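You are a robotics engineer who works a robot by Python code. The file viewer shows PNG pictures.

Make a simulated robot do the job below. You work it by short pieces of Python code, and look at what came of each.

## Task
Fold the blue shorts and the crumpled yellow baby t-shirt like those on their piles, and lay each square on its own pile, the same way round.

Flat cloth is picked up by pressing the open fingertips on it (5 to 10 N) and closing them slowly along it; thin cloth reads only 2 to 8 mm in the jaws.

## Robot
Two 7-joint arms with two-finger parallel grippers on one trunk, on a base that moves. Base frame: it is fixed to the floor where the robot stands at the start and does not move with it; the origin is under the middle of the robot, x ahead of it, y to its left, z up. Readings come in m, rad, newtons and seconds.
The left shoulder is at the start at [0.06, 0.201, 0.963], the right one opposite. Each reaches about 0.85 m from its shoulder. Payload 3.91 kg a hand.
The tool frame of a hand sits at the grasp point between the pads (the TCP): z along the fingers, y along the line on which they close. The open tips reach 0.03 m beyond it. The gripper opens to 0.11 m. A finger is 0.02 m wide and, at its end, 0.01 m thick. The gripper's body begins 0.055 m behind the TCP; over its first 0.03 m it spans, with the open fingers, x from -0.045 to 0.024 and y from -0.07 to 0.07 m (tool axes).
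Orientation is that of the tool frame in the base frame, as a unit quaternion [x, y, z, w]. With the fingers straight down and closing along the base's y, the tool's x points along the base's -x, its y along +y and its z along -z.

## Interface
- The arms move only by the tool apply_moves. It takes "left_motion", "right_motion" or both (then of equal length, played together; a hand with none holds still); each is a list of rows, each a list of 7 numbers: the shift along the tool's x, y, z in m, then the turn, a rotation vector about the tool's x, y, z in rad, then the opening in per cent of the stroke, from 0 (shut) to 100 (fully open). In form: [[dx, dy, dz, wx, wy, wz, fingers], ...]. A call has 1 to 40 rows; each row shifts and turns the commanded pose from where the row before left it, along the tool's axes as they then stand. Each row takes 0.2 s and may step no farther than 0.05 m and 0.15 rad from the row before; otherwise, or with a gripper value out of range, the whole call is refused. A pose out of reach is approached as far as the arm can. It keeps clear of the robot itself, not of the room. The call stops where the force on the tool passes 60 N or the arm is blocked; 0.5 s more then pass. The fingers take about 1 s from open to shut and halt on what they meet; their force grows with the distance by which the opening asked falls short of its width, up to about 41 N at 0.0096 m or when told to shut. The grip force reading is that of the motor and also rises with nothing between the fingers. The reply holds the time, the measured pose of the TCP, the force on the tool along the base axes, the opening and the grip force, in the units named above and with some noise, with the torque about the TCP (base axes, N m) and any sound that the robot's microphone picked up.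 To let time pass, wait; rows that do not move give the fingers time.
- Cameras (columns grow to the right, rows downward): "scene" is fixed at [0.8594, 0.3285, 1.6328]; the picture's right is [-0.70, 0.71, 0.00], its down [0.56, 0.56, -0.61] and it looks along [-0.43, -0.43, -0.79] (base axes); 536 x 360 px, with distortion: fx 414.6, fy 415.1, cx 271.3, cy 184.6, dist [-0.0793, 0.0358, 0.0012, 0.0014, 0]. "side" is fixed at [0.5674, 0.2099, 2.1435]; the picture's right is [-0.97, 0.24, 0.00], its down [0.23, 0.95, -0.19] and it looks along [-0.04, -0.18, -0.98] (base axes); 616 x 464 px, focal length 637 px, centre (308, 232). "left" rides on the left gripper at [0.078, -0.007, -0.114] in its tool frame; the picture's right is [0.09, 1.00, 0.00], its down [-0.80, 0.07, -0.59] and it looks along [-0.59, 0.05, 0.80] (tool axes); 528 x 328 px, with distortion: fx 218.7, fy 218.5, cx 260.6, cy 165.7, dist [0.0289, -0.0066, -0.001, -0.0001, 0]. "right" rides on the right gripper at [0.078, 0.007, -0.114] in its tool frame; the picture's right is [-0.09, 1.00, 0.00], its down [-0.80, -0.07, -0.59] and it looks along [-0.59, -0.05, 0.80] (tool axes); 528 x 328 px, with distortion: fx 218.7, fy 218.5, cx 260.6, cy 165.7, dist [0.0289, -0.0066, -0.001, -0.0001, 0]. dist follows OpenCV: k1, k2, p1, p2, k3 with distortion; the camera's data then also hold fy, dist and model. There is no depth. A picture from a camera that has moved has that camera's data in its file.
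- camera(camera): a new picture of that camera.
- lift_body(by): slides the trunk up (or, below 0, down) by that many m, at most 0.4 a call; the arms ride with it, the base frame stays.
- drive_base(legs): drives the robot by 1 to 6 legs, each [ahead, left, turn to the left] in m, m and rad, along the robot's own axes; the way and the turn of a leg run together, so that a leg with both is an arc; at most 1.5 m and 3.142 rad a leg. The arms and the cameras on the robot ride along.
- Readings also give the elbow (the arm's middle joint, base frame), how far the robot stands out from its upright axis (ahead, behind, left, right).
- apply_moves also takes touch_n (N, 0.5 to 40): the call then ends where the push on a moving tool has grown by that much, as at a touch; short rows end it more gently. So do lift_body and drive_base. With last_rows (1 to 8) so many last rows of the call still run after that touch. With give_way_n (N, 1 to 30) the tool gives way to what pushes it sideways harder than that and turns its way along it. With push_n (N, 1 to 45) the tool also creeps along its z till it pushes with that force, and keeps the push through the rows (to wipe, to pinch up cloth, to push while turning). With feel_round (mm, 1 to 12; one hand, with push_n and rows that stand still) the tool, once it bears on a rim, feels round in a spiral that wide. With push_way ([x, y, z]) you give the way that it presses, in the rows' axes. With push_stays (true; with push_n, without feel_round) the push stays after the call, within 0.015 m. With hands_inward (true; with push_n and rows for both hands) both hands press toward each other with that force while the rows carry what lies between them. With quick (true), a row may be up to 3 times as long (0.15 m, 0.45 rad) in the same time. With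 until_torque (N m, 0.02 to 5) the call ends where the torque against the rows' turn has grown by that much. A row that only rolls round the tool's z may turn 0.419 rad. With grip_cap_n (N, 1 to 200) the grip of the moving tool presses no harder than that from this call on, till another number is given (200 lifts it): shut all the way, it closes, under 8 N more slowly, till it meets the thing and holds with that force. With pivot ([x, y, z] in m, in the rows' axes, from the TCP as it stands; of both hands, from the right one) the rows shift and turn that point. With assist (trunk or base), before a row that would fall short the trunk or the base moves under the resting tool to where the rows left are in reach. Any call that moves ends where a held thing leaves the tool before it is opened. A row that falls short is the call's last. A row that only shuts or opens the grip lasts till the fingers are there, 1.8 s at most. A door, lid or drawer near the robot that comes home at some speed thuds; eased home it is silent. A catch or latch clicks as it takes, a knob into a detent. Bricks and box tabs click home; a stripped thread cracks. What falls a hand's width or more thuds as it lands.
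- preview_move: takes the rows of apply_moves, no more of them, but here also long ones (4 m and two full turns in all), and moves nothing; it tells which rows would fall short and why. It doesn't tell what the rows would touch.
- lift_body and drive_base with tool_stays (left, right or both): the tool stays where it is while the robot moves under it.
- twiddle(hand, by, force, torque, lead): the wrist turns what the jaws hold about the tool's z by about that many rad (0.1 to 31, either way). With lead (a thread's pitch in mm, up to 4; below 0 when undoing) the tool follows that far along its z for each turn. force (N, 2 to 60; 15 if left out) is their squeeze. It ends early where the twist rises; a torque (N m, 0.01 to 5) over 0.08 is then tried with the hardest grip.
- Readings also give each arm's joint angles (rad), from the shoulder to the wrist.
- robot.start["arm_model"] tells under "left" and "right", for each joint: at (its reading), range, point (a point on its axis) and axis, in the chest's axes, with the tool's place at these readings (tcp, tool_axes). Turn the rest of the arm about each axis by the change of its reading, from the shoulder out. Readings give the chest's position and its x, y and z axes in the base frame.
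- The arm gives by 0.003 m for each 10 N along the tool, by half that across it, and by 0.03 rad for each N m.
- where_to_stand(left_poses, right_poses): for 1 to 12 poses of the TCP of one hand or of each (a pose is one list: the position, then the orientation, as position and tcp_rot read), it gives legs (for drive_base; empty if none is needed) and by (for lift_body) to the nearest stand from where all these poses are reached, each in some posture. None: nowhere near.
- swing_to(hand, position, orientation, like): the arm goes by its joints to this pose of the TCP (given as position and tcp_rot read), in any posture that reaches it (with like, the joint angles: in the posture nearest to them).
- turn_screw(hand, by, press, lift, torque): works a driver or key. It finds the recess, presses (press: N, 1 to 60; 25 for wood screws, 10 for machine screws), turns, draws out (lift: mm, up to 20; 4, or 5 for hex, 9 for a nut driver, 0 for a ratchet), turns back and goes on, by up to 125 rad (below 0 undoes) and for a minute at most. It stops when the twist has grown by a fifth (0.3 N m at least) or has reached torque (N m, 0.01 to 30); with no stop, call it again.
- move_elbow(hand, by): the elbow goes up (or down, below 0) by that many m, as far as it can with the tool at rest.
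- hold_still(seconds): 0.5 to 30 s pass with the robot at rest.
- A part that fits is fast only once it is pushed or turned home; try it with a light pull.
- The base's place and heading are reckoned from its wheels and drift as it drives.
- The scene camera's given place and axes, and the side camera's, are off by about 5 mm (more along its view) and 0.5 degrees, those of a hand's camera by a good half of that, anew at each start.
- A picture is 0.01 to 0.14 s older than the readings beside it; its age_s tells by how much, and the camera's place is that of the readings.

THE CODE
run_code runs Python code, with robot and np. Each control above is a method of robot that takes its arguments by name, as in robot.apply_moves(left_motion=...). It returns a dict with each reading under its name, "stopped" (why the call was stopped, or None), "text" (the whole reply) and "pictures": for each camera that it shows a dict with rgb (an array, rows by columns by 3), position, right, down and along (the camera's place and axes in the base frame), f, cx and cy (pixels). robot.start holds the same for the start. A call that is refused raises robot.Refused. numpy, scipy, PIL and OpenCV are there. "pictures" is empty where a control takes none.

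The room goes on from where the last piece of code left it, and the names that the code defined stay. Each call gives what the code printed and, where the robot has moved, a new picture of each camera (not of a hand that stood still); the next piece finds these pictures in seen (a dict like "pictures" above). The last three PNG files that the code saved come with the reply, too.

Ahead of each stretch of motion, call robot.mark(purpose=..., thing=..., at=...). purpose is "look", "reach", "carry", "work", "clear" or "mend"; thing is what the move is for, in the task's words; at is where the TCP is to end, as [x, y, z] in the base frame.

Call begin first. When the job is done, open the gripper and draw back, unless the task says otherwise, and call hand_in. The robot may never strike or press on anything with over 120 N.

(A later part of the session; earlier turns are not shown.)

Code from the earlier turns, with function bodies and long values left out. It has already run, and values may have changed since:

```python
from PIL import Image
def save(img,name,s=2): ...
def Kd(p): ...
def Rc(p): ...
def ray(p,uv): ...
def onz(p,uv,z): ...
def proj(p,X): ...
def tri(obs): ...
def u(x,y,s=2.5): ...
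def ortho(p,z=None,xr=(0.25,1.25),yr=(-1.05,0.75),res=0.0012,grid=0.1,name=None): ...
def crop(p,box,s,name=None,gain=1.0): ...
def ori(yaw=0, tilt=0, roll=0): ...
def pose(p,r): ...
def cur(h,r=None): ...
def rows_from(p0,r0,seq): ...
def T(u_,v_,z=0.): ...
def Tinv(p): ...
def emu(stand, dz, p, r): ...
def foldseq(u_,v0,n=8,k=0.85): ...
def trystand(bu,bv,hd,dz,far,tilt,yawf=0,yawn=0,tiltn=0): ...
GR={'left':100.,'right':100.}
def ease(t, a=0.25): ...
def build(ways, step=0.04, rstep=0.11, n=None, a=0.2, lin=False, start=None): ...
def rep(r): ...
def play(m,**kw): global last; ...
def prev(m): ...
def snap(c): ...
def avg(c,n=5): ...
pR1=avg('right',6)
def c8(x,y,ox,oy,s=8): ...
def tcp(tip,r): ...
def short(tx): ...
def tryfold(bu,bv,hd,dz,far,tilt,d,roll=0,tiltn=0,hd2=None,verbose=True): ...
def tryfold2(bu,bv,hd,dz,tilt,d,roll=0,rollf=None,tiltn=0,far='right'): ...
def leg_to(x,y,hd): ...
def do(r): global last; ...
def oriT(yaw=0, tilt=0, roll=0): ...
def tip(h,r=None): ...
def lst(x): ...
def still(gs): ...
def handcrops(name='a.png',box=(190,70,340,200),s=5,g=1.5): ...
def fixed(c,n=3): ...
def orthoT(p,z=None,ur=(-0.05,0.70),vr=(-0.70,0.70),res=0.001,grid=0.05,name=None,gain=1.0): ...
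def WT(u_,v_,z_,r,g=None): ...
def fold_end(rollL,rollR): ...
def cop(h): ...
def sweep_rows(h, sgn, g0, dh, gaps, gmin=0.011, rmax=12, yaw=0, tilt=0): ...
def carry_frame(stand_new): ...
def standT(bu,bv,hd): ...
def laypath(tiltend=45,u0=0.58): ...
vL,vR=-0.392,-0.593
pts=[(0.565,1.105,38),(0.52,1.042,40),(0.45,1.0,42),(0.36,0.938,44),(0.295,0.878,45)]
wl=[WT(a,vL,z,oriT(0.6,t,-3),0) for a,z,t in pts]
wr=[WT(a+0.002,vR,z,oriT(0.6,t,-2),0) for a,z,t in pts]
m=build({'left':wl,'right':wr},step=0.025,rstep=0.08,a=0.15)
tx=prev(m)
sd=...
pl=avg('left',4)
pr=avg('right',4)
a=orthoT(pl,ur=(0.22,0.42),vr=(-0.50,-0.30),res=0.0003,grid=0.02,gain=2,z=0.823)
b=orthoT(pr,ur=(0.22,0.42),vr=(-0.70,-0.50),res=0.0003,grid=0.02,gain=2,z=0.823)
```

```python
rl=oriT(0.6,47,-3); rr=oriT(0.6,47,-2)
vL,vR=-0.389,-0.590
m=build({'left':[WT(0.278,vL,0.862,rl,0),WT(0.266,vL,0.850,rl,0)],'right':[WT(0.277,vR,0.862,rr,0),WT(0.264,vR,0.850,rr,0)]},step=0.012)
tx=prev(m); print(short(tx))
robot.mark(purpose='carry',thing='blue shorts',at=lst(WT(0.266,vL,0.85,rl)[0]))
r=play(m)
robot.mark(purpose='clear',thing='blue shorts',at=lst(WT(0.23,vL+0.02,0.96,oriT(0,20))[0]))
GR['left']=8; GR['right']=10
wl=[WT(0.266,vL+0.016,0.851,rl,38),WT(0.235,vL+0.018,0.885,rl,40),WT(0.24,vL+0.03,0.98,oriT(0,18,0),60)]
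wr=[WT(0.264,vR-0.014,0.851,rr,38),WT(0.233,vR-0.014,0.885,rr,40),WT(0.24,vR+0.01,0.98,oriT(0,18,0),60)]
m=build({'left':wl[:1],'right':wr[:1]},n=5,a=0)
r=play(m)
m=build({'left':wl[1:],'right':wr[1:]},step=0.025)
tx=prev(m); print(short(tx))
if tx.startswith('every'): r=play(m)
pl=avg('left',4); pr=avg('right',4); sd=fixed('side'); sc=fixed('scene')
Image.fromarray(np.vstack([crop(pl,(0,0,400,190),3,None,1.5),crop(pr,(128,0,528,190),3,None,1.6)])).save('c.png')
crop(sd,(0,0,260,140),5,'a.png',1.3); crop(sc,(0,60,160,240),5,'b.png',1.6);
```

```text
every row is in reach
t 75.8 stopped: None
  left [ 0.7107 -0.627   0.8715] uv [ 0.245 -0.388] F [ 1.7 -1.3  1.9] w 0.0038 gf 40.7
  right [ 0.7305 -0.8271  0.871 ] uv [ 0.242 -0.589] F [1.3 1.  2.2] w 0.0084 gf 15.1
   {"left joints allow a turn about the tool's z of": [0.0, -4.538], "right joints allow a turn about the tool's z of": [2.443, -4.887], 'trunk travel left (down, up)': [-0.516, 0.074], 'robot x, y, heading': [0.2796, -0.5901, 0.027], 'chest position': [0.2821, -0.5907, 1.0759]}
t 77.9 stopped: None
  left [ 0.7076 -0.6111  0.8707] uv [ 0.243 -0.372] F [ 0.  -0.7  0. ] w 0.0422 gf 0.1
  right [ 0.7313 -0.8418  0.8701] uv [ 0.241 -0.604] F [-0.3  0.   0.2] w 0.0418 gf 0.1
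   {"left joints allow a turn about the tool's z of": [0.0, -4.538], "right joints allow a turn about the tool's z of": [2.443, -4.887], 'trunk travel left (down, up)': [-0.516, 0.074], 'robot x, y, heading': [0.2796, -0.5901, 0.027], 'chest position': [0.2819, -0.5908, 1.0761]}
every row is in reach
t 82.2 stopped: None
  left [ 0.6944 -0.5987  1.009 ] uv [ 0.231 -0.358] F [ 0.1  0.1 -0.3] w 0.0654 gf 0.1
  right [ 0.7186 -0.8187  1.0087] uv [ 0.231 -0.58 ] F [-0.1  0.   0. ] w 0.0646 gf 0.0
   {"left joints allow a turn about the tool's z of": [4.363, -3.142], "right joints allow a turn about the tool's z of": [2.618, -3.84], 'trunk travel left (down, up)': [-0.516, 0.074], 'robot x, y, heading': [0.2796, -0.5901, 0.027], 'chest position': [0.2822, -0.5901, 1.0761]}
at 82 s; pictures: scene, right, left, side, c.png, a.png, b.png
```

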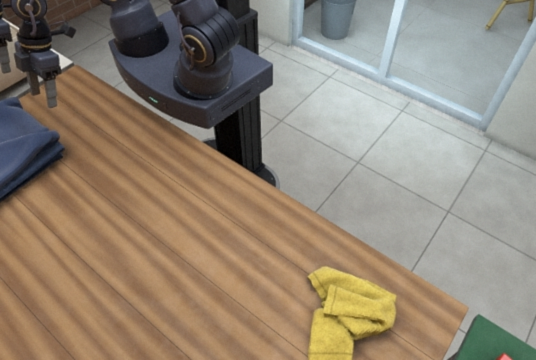

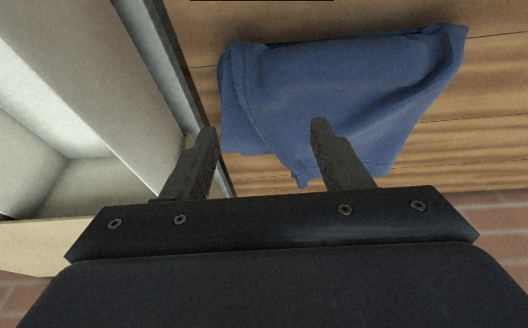

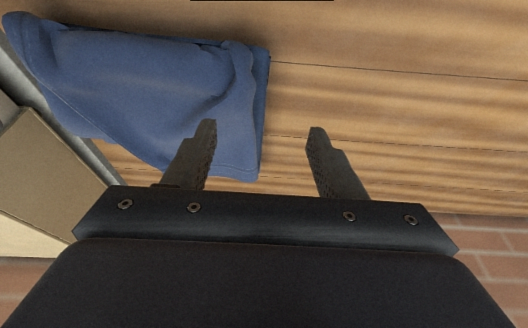

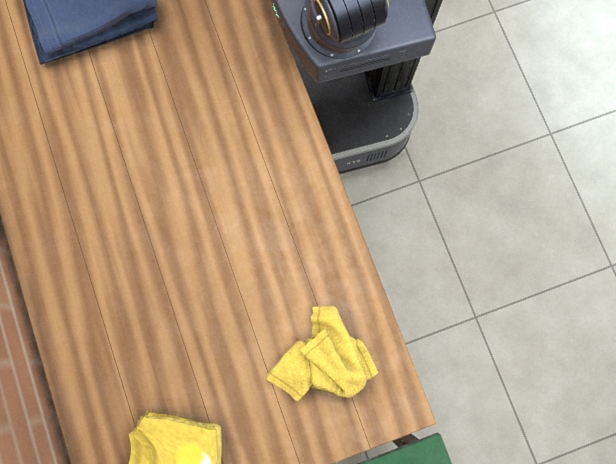

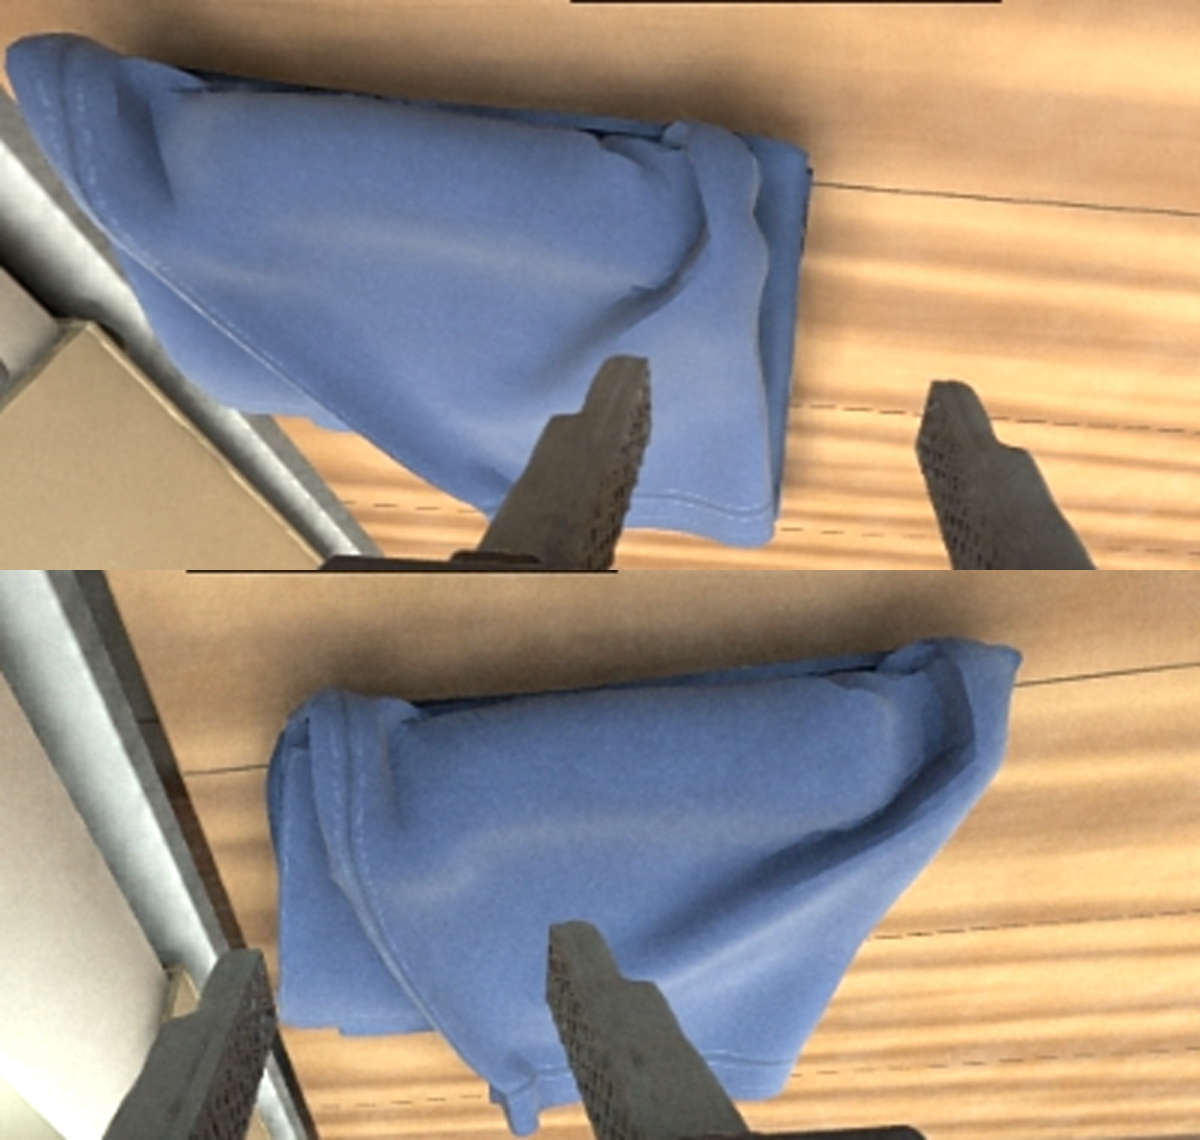

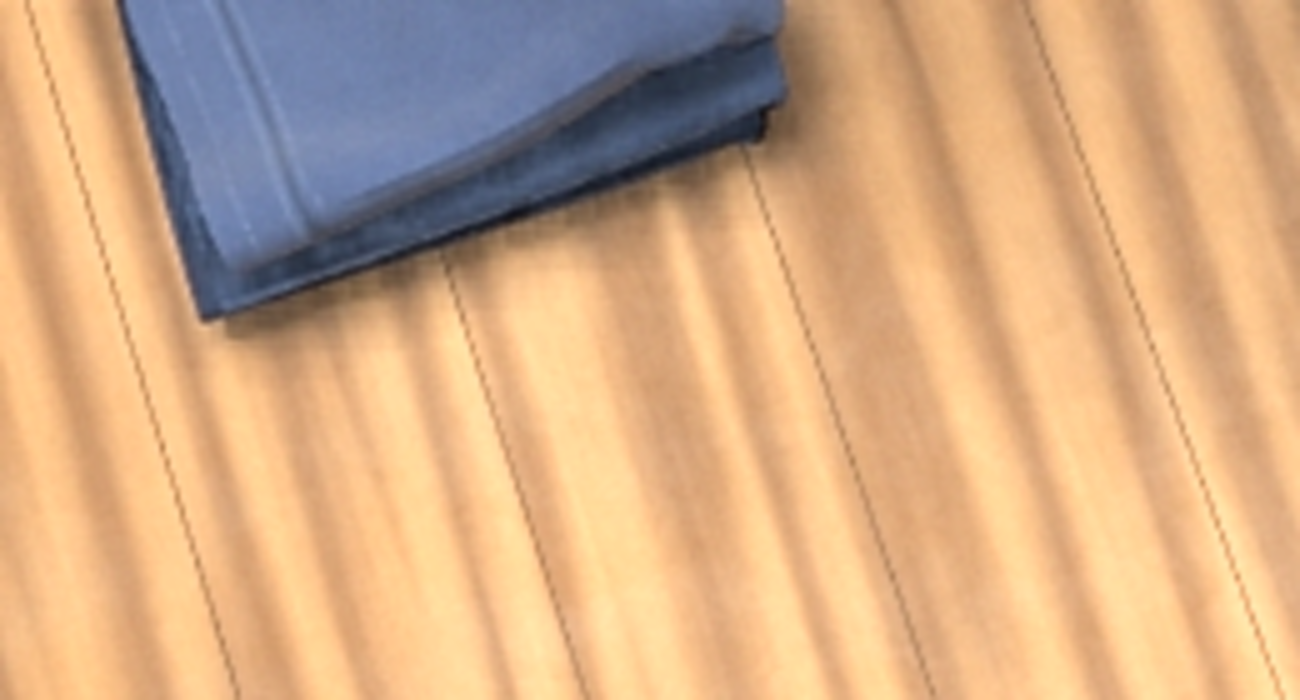

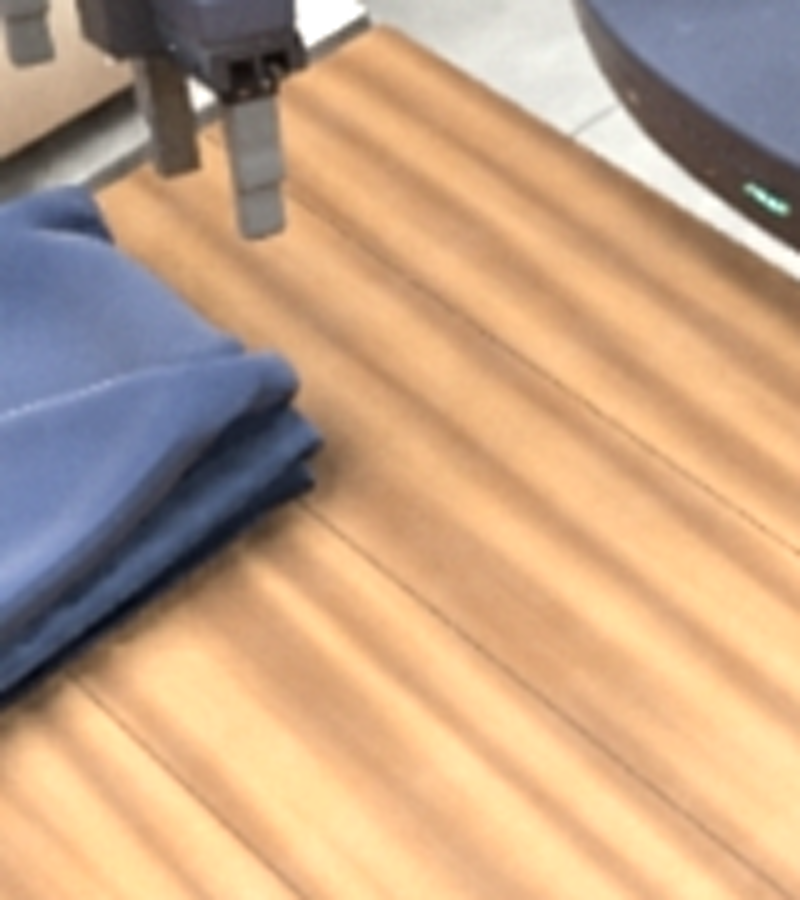

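```python
pl=avg('left',6); pr=avg('right',6)
rows=[]
for z in (0.83,0.86):
    a=orthoT(pl,ur=(0.21,0.57),vr=(-0.70,-0.30),res=0.0006,grid=0.02,gain=1.5,z=z); b=orthoT(pr,ur=(0.21,0.57),vr=(-0.70,-0.30),res=0.0006,grid=0.02,gain=1.6,z=z)
    rows.append(np.hstack([a,b]))
Image.fromarray(np.vstack(rows)).save('a.png')
def cl(x,y): return c8(x,y,0,0,3)
def cr(x,y): return c8(x,y-570,128,0,3)
for nm,a_,b_ in [('left ridge',(640,290),(870,815)),('waist L',(770,540),(785,1095)),('band L',(770,512),(797,1060)),('hemR',(245,413),(283,1026)),('pile hemR',(322,428),(340,1033)),('foldR',(60,35),(330,690)),('foldL',(680,122),(925,642))]:
    X,e=tri([(pl,cl(*a_)),(pr,cr(*b_))]); print(nm,Tinv(X).round(3),X[2].round(3),e)
```

```text
left ridge [ 0.28  -0.411] 0.885 [array([-0. , -2.4]), array([-0.3,  2.5])]
waist L [ 0.499 -0.348] 0.86 [array([-0.1,  1.4]), array([-0.1, -1.5])]
band L [ 0.47 -0.35] 0.855 [array([-0. ,  0.6]), array([-0.1, -0.6])]
hemR [ 0.442 -0.667] 0.826 [array([-0. , -1.1]), array([0.1, 1.1])]
pile hemR [ 0.458 -0.633] 0.821 [array([ 0. , -0.7]), array([0. , 0.7])]
foldR [ 0.234 -0.601] 0.846 [array([-0.3, -0.8]), array([0.1, 0.7])]
foldL [ 0.238 -0.399] 0.848 [array([ 0. , -0.5]), array([-0.1,  0.5])]
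at 82 s; pictures: a.png
```

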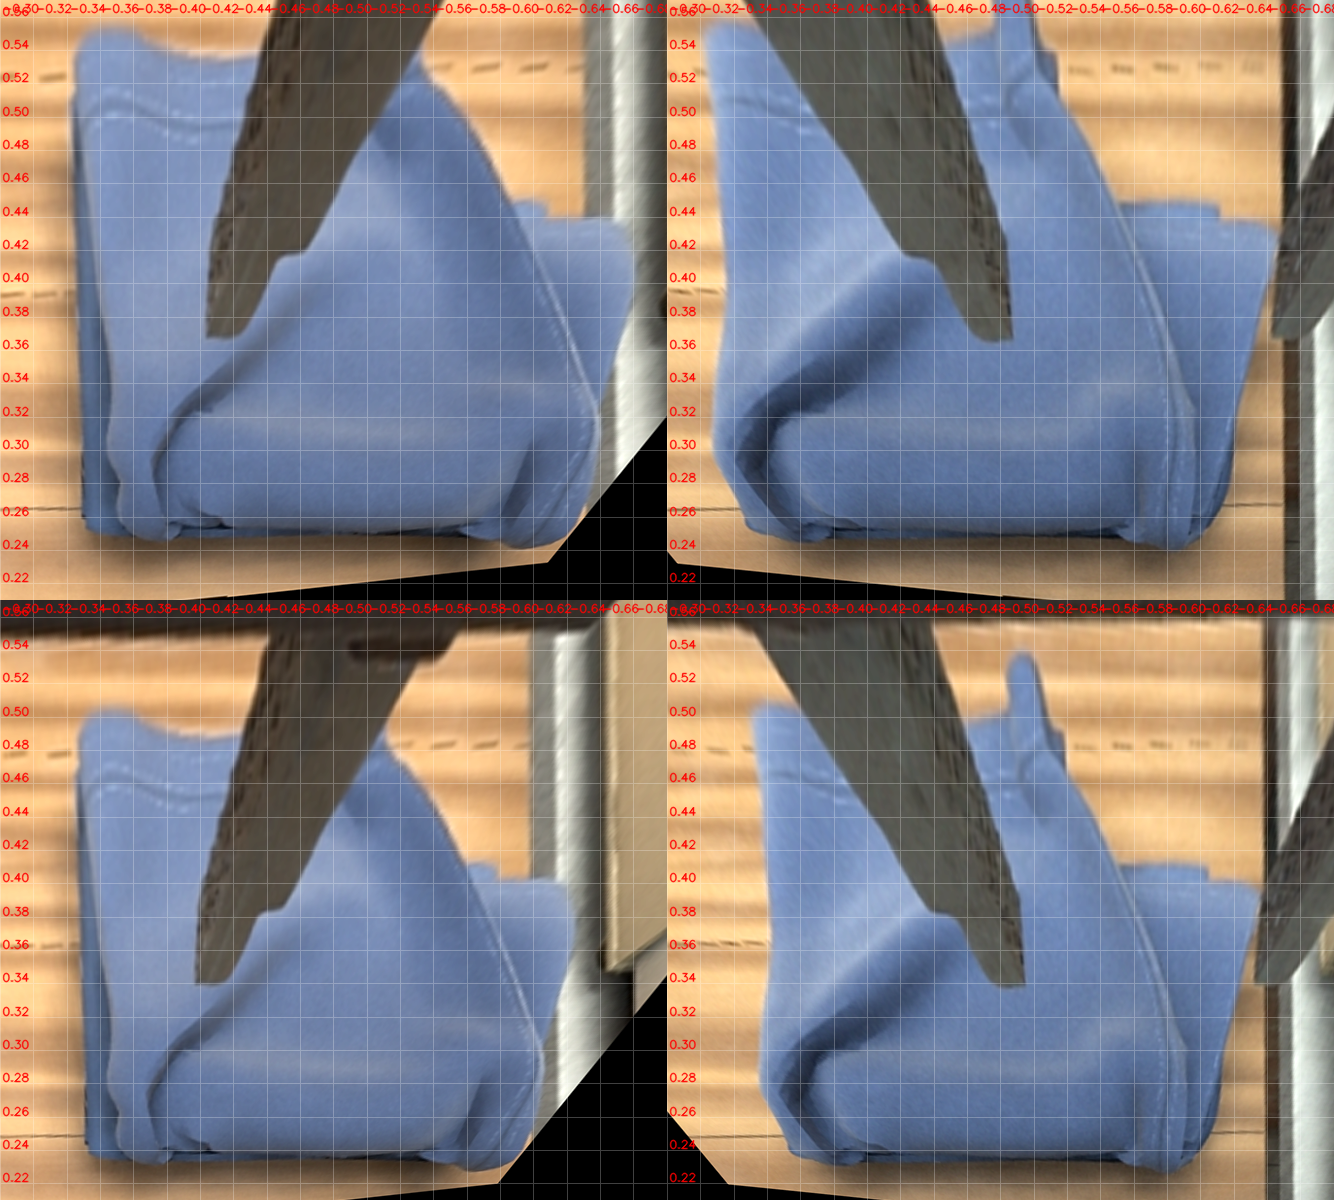

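```python
rl=oriT(0.6,5,-1); rr=oriT(0.6,5,1)
wl=[WT(0.272,-0.405,0.905,rl,8),WT(0.280,-0.412,0.845,rl,8)]
wr=[WT(0.268,-0.573,0.905,rr,8),WT(0.276,-0.571,0.845,rr,8)]
m=build({'left':wl,'right':wr},step=0.02)
tx=prev(m); print(len(m['left_motion']),short(tx))
if tx.startswith('every'):
    robot.mark(purpose='work',thing='blue shorts',at=lst(wl[-1][0]-[0,0,0.008]))
    r=play(m)
    r=play({'left_motion':still([8]*5),'right_motion':still([8]*5)},push_n=5)
    print(tip('left'),tip('right'))
    pl=avg('left',3); pr=avg('right',3); sc=fixed('scene')
    Image.fromarray(np.vstack([crop(pl,(0,0,400,190),3,None,1.6),crop(pr,(128,0,528,190),3,None,1.7)])).save('c.png')
    crop(sc,(0,60,160,240),5,'b.png',1.6)
```

```text
10 every row is in reach
t 85.0 stopped: None
  left [ 0.7462 -0.6474  0.875 ] uv [ 0.278 -0.412] F [0.6 0.1 3.1] w 0.008 gf 0.0
  right [ 0.76   -0.8062  0.8751] uv [ 0.274 -0.572] F [ 0.2 -0.1  2.1] w 0.0084 gf 0.2
   {"left joints allow a turn about the tool's z of": [4.363, -2.967], "right joints allow a turn about the tool's z of": [3.665, -3.665], 'trunk travel left (down, up)': [-0.516, 0.074], 'robot x, y, heading': [0.2796, -0.5901, 0.027], 'chest position': [0.2827, -0.5903, 1.0763]}
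t 86.3 stopped: None
  left [ 0.7463 -0.6476  0.8739] uv [ 0.278 -0.413] F [0.8 0.3 4.3] w 0.008 gf 0.0
  right [ 0.7601 -0.8058  0.8733] uv [ 0.274 -0.571] F [ 0.3 -0.3  3.7] w 0.0084 gf 0.3
   {"left joints allow a turn about the tool's z of": [4.363, -2.967], "right joints allow a turn about the tool's z of": [3.665, -3.665], 'trunk travel left (down, up)': [-0.516, 0.074], 'robot x, y, heading': [0.2796, -0.5901, 0.027], 'chest position': [0.2826, -0.5902, 1.0764]}
[ 0.74890563 -0.64798638  0.84401587] [ 0.76268969 -0.80492349  0.84342484]
at 87 s; pictures: scene, right, left, side, c.png, b.png
```

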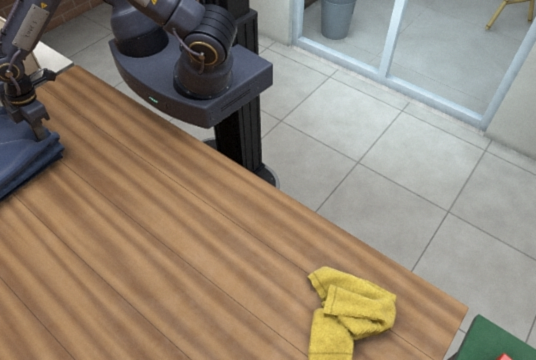

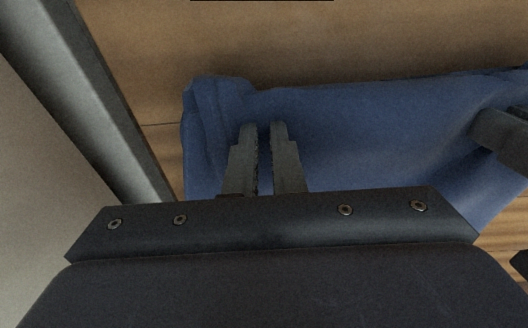

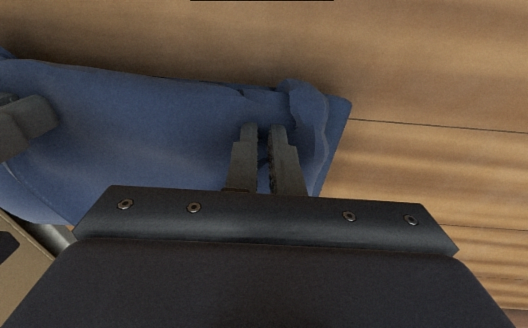

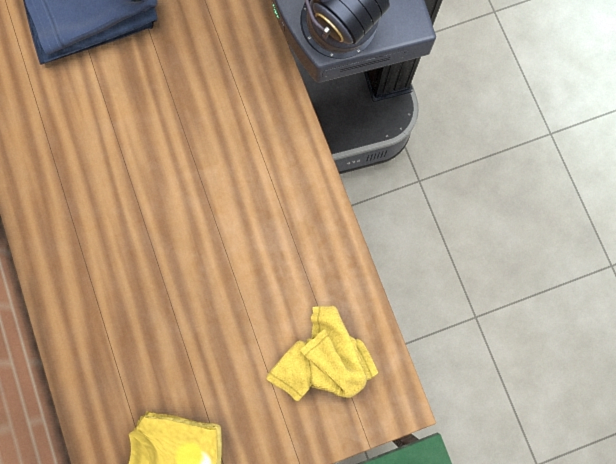

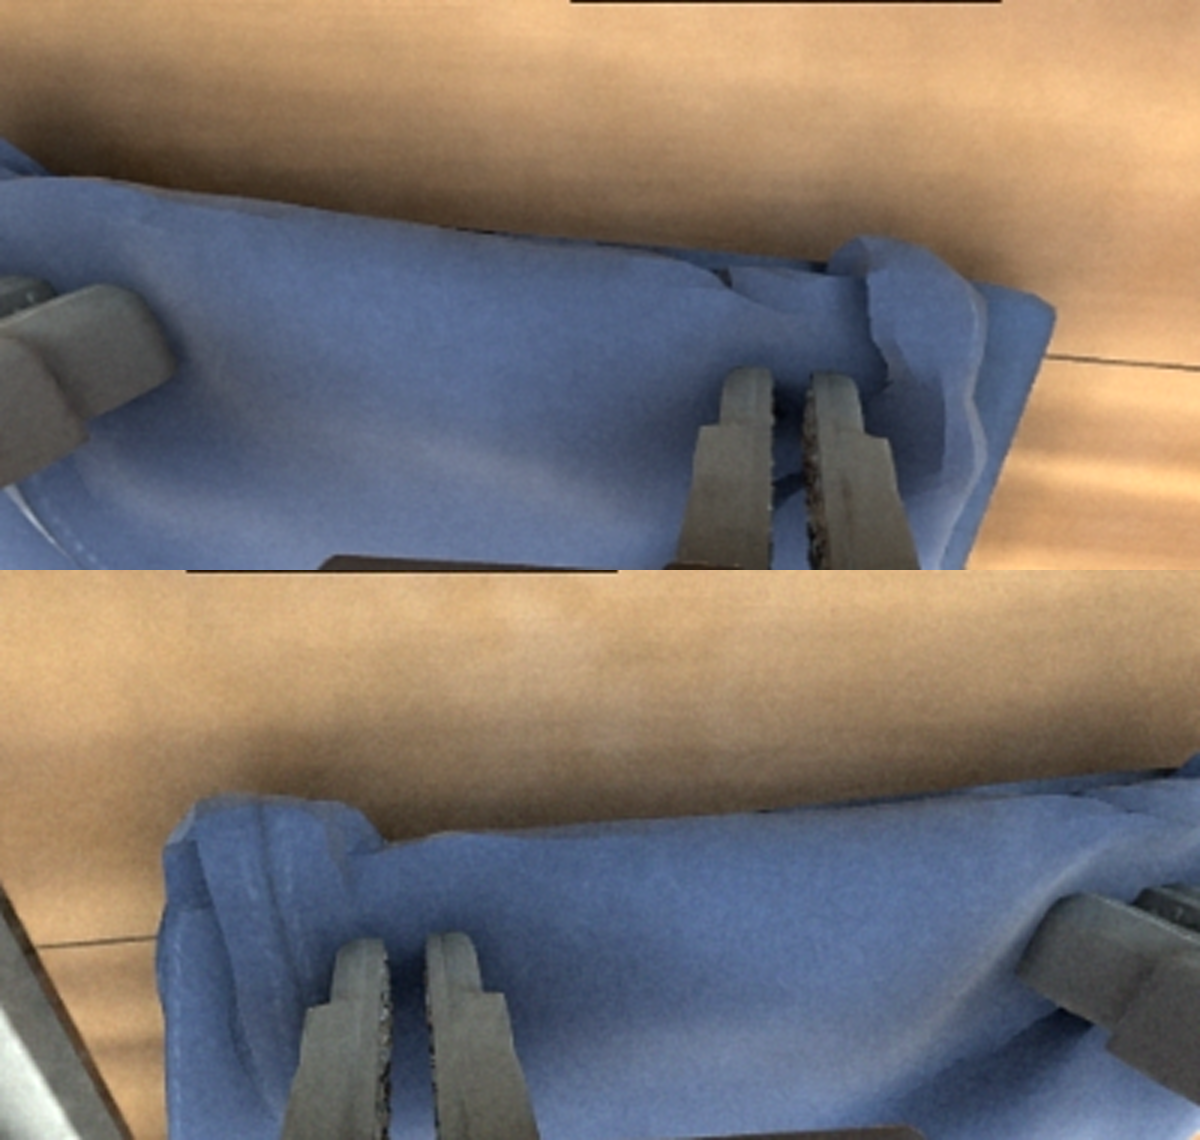

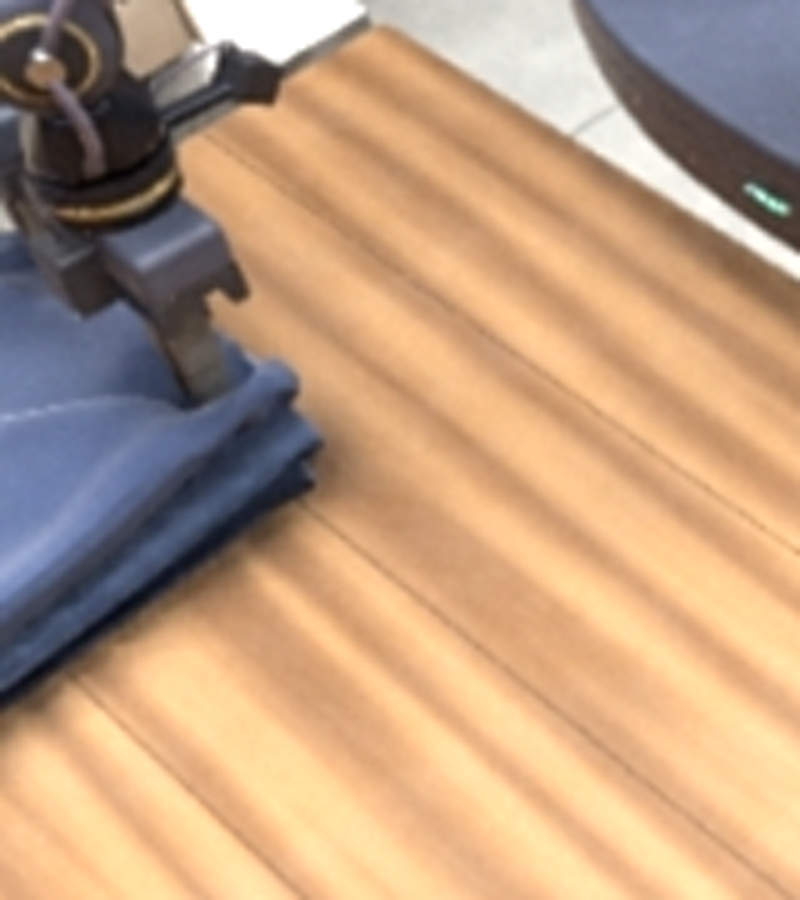

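```python
def spread_rows(h,sgn,g0,g1,n,lift=0.002):
    # sgn=+1: the inner (holding) finger is on the left
    p0,r0=cur(h); t0=tip(h); ey=r0.apply([0,1,0])*sgn; ey[2]=0; ey/=np.linalg.norm(ey)
    seq=[(p0-ey*(g-g0)/2,r0,g/0.11*100) for g in np.linspace(g0,g1,n+1)[1:]]
    seq+= [seq[-1]]*2
    return rows_from(p0,r0,seq)
robot.mark(purpose='work',thing='blue shorts',at=lst(T(0.28,-0.388,0.874)))
m={'left_motion':spread_rows('left',-1,0.0088,0.058,9),'right_motion':spread_rows('right',1,0.0088,0.044,9)}
r=play(m,push_n=6)
print(tip('left'),tip('right'))
pl=avg('left',3); pr=avg('right',3)
Image.fromarray(np.vstack([crop(pl,(0,0,400,190),3,None,1.6),crop(pr,(128,0,528,190),3,None,1.7)])).save('a.png')
wl=[WT(0.275,-0.386,0.89,rl,55),WT(0.24,-0.36,0.98,oriT(0,18,0),55)]
wr=[WT(0.272,-0.588,0.89,rr,42),WT(0.24,-0.58,0.98,oriT(0,18,0),50)]
robot.mark(purpose='clear',thing='blue shorts',at=lst(wl[-1][0]))
r=play(build({'left':wl,'right':wr},step=0.03))
pl=avg('left',4); pr=avg('right',4); sc=fixed('scene')
Image.fromarray(np.vstack([crop(pl,(0,0,400,190),3,None,1.5),crop(pr,(128,0,528,190),3,None,1.6)])).save('c.png')
crop(sc,(0,60,160,240),5,'b.png',1.6);
```

```text
t 89.7 stopped: None
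  left [ 0.7438 -0.6255  0.8714] uv [ 0.278 -0.39 ] F [ 0.4 -2.9  5.4] w 0.0581 gf 1.2
  right [ 0.7628 -0.822   0.8716] uv [ 0.275 -0.588] F [0.5 3.4 6.1] w 0.0441 gf 0.0
   {"left joints allow a turn about the tool's z of": [4.363, -3.142], "right joints allow a turn about the tool's z of": [3.84, -3.665], 'trunk travel left (down, up)': [-0.516, 0.074], 'robot x, y, heading': [0.2796, -0.5901, 0.027], 'chest position': [0.2824, -0.5901, 1.0764]}
[ 0.74660183 -0.62617477  0.84153875] [ 0.76543949 -0.82094313  0.84173504]
t 91.6 stopped: None
  left [ 0.6941 -0.5992  1.0069] uv [ 0.231 -0.359] F [0.3 0.1 0. ] w 0.0612 gf 0.1
  right [ 0.7183 -0.8199  1.0057] uv [ 0.231 -0.581] F [-0.1 -0.1 -0.1] w 0.0551 gf 0.0
   {"left joints allow a turn about the tool's z of": [4.363, -3.142], "right joints allow a turn about the tool's z of": [2.618, -3.84], 'trunk travel left (down, up)': [-0.516, 0.074], 'robot x, y, heading': [0.2796, -0.5901, 0.027], 'chest position': [0.2822, -0.5901, 1.0762]}
at 92 s; pictures: scene, right, left, side, a.png, c.png, b.png
```

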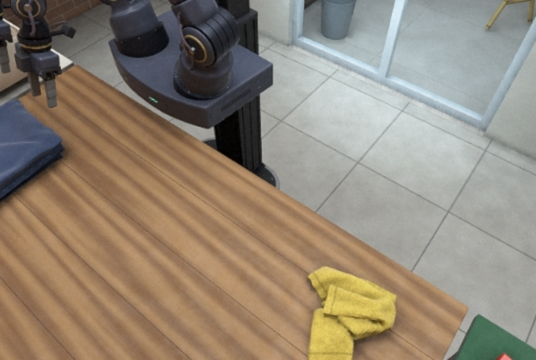

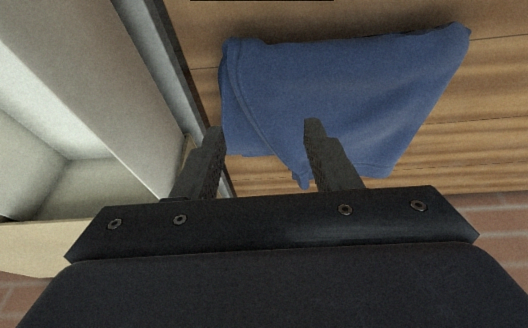

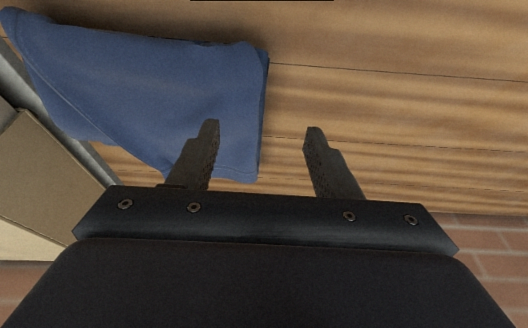

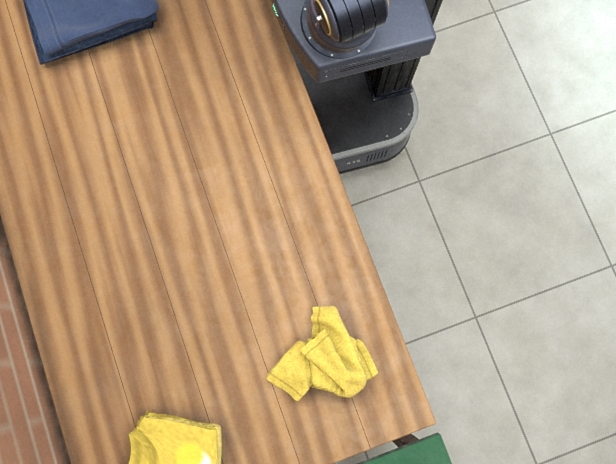

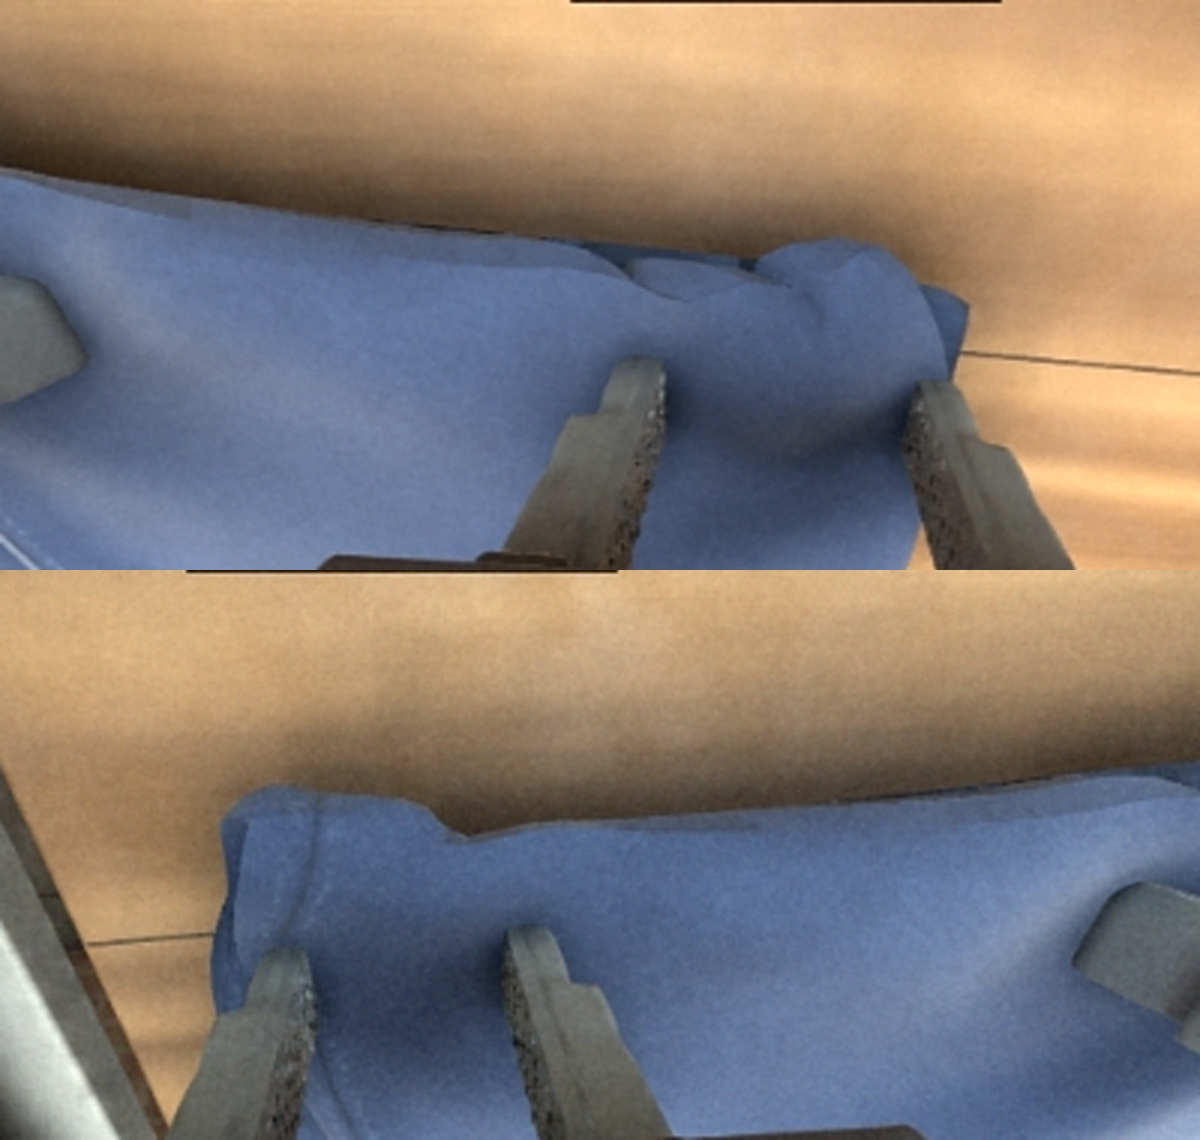

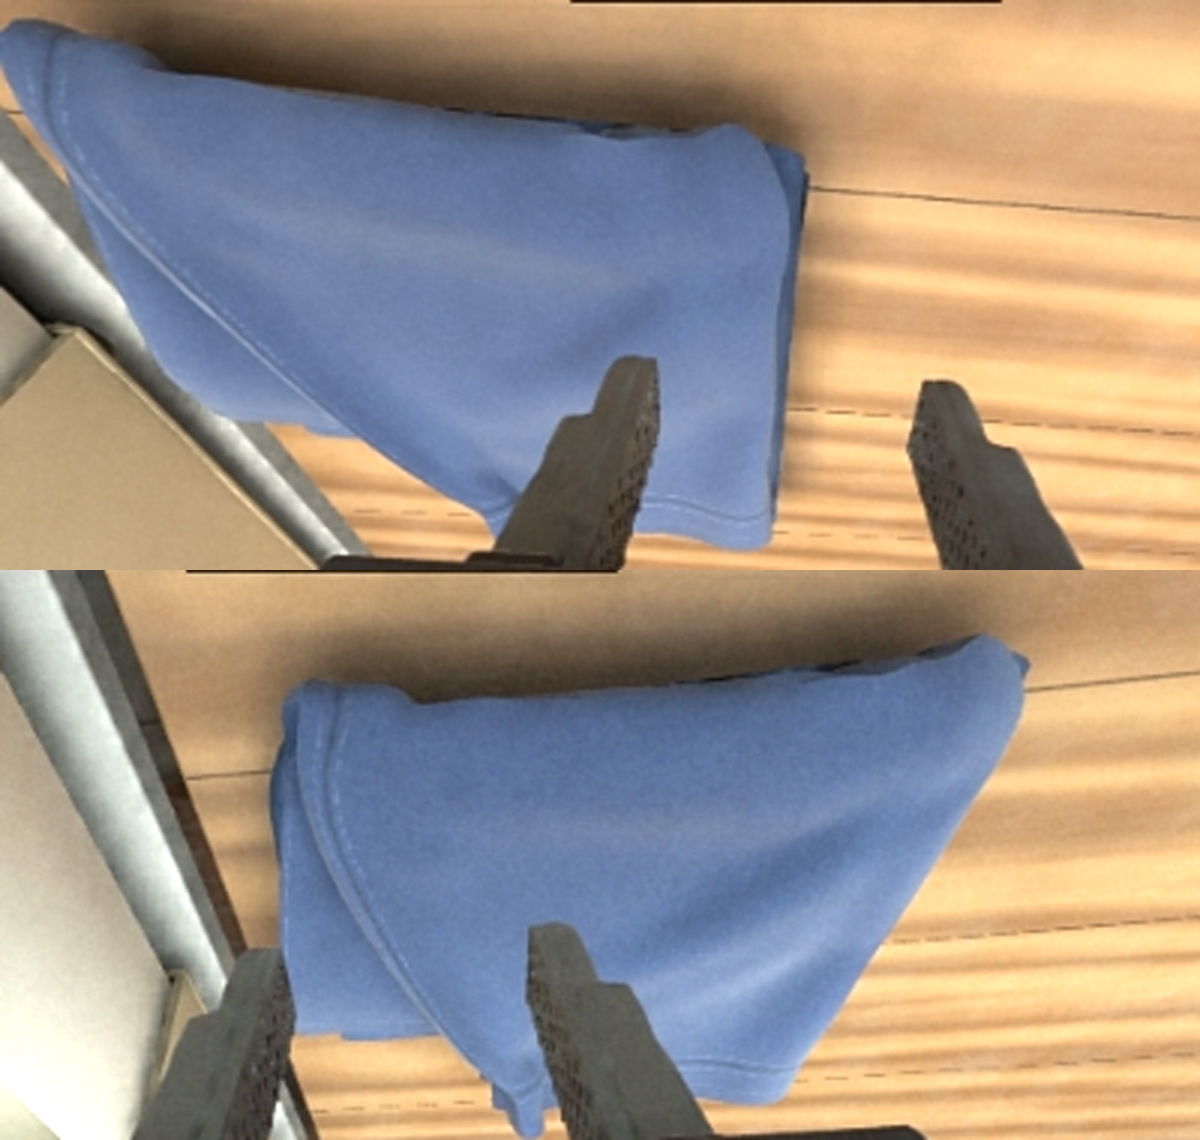

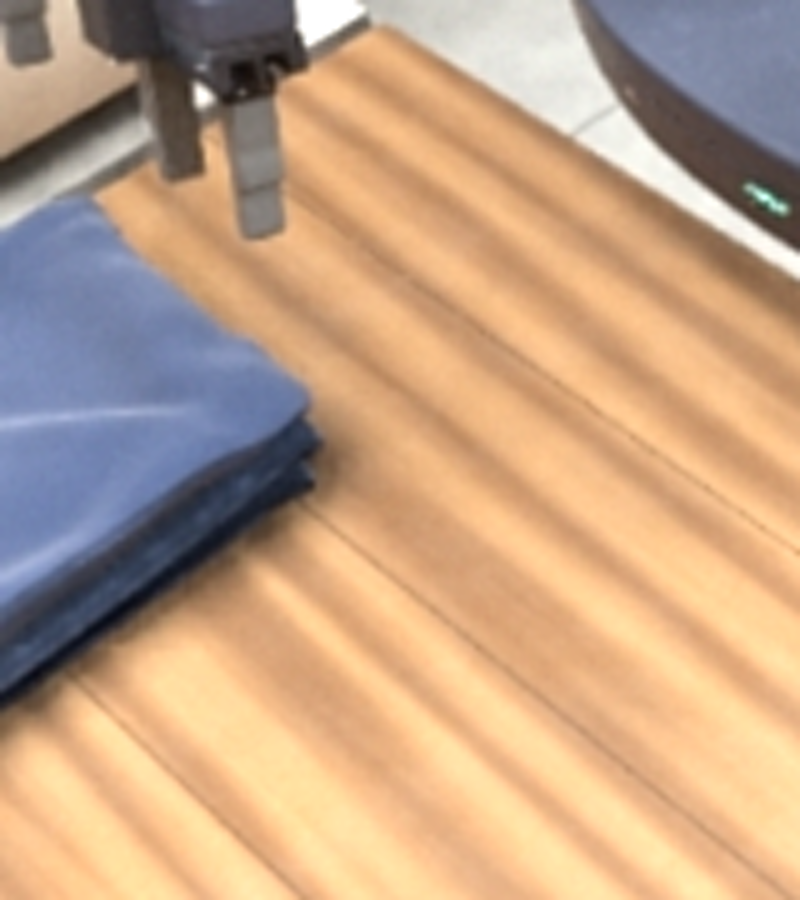

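```python
Image.fromarray(np.hstack([crop(pr,(255,140,345,200),8,None,1.7),crop(pl,(130,130,220,190),8,None,1.7)])).save('a.png')
sd=fixed('side',4)
for nm,o in [('waist L',[(pl,cl(771,541)),(pr,cr(790,1098)),(sd,c8(243,272,0,0,5))]),('foldL',[(pl,cl(740,126)),(pr,cr(985,636))]),('foldR',[(pl,cl(62,35)),(pr,cr(335,690))]),('bandR',[(pl,cl(490,512)),(pr,cr(500,1085))])]:
    X,e=tri(o); print(nm,Tinv(X).round(3),X[2].round(3),e)
for z in (0.84,0.85,0.86,0.87): print(z,Tinv(onz(pr,cr(527,1137),z)).round(3),Tinv(onz(pr,cr(493,1105),z)).round(3))
crop(sd,(0,0,260,140),5,'b.png',1.3);
```

```text
waist L [ 0.506 -0.343] 0.852 [array([1.1, 1.2]), array([-0.4, -1.9]), array([-0.9, -1.1])]
foldL [ 0.24  -0.377] 0.839 [array([-0. , -0.3]), array([-0.1,  0.4])]
foldR [ 0.235 -0.601] 0.84 [array([-0.3, -0.7]), array([0.1, 0.6])]
bandR [ 0.492 -0.531] 0.846 [array([ 0.1, -1.7]), array([0.2, 1.7])]
0.84 [ 0.568 -0.507] [ 0.52  -0.534]
0.85 [ 0.551 -0.509] [ 0.504 -0.536]
0.86 [ 0.533 -0.512] [ 0.488 -0.538]
0.87 [ 0.515 -0.515] [ 0.472 -0.539]
at 92 s; pictures: a.png, b.png
```

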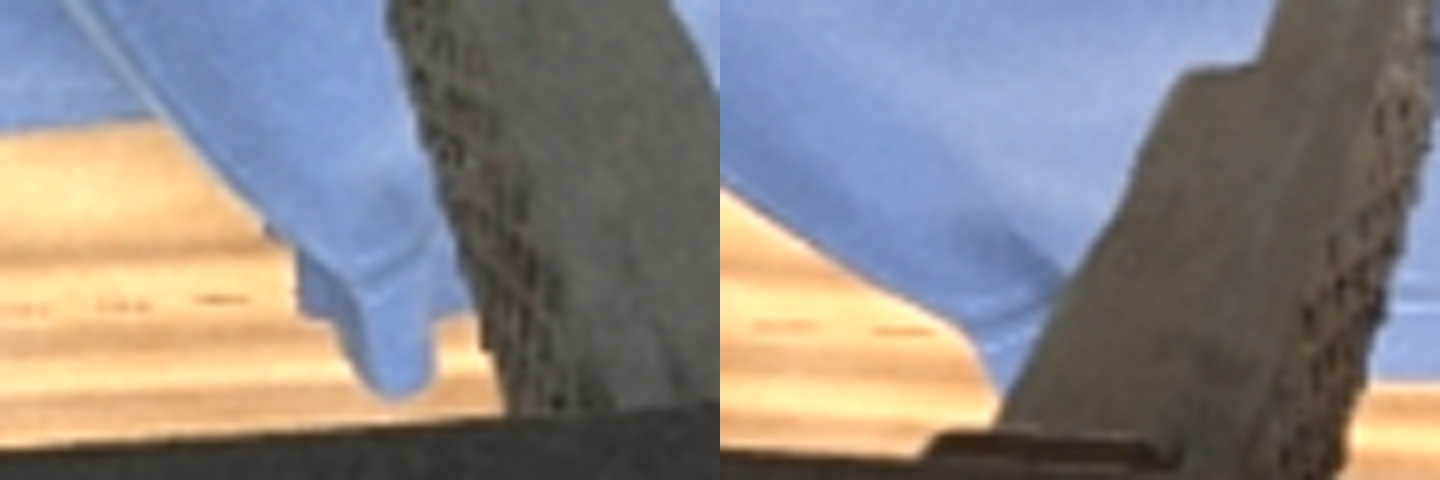

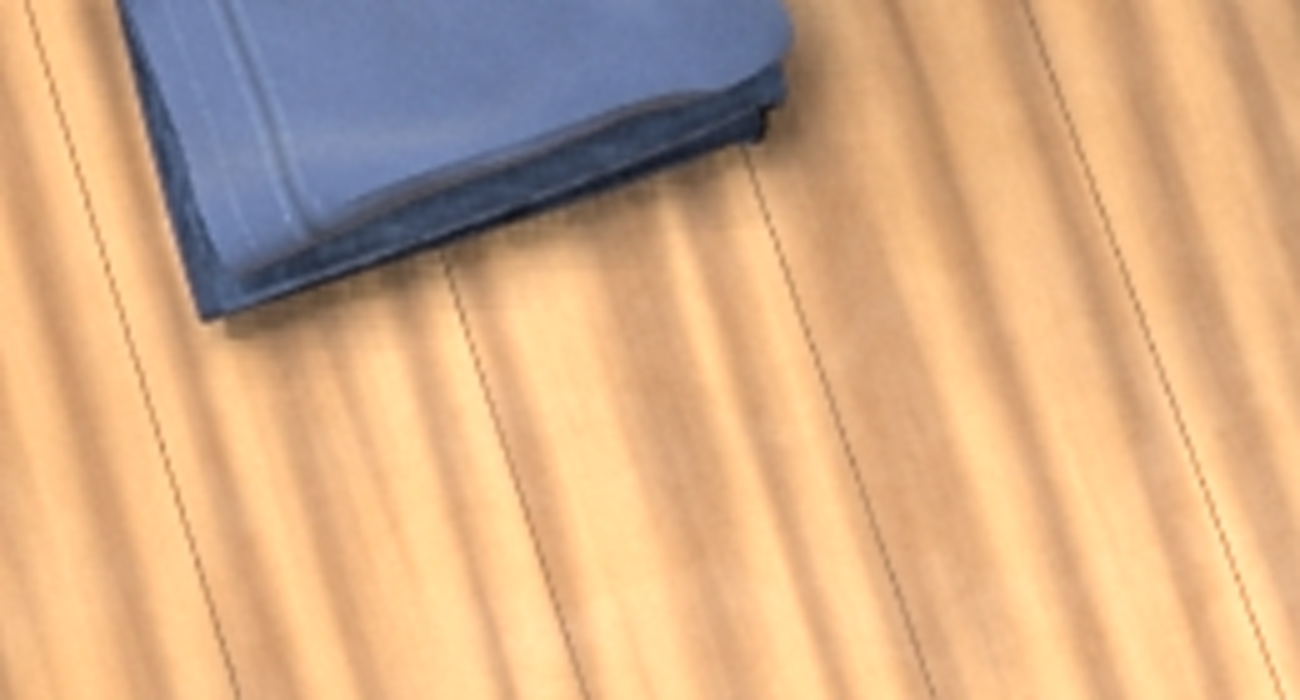

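```python
rr=oriT(0,25,0)
wr=[WT(0.46,-0.505,0.905,rr,6),WT(0.492,-0.490,0.846,rr,6),WT(0.494,-0.515,0.841,rr,6),WT(0.494,-0.542,0.839,rr,6),WT(0.47,-0.555,0.89,rr,15),WT(0.33,-0.55,1.0,oriT(0,15,0),40)]
wl=[WT(0.24,-0.30,1.0,oriT(0,15,0),55)]*3+[WT(0.24,-0.30,1.0,oriT(0,15,0),55)]*3
m1=build({'right':wr[:2]},step=0.035)
tx=prev(m1); print(short(tx))
if tx.startswith('every'):
    robot.mark(purpose='work',thing='blue shorts',at=lst(wr[3][0]))
    r=play(m1)
    r=play(build({'right':wr[2:4]},step=0.01))
    robot.mark(purpose='clear',thing='blue shorts',at=lst(wr[-1][0]))
    r=play(build({'right':wr[4:]},step=0.035))
    pr=avg('right',4); pl=avg('left',4)
    Image.fromarray(np.vstack([crop(pl,(0,0,400,190),3,None,1.5),crop(pr,(128,0,528,190),3,None,1.6)])).save('c.png')
```

```text
every row is in reach
t 94.2 stopped: None
  left [ 0.6937 -0.5993  1.0069] uv [ 0.231 -0.359] F [ 0.2 -0.1 -0.2] w 0.0612 gf 0.0
  right [ 0.9548 -0.7021  0.874 ] uv [ 0.479 -0.49 ] F [-0.5 -0.2  0.5] w 0.0065 gf 0.0
   {"right joints allow a turn about the tool's z of": [3.316, -3.665], 'trunk travel left (down, up)': [-0.516, 0.074], 'robot x, y, heading': [0.2796, -0.5901, 0.027], 'chest position': [0.283, -0.5898, 1.0758]}
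t 95.9 stopped: None
  left [ 0.6936 -0.599   1.0068] uv [ 0.231 -0.358] F [ 0.3  0.1 -0.2] w 0.0612 gf 0.1
  right [ 0.9624 -0.7507  0.8696] uv [ 0.481 -0.539] F [-0.7  2.9  7.2] w 0.0068 gf 0.8
   {"right joints allow a turn about the tool's z of": [3.491, -3.665], 'trunk travel left (down, up)': [-0.516, 0.074], 'robot x, y, heading': [0.2796, -0.59, 0.027], 'chest position': [0.2823, -0.5895, 1.0758]}
t 98.1 stopped: None
  left [ 0.6938 -0.5995  1.0069] uv [ 0.231 -0.359] F [0.  0.1 0. ] w 0.0612 gf 0.0
  right [ 0.8061 -0.7807  1.0264] uv [ 0.323 -0.551] F [0.4 0.  0. ] w 0.0426 gf 0.1
   {"right joints allow a turn about the tool's z of": [2.618, -3.665], 'trunk travel left (down, up)': [-0.516, 0.074], 'robot x, y, heading': [0.2796, -0.5901, 0.027], 'chest position': [0.2823, -0.5901, 1.0761]}
at 98 s; pictures: scene, right, side, c.png
```

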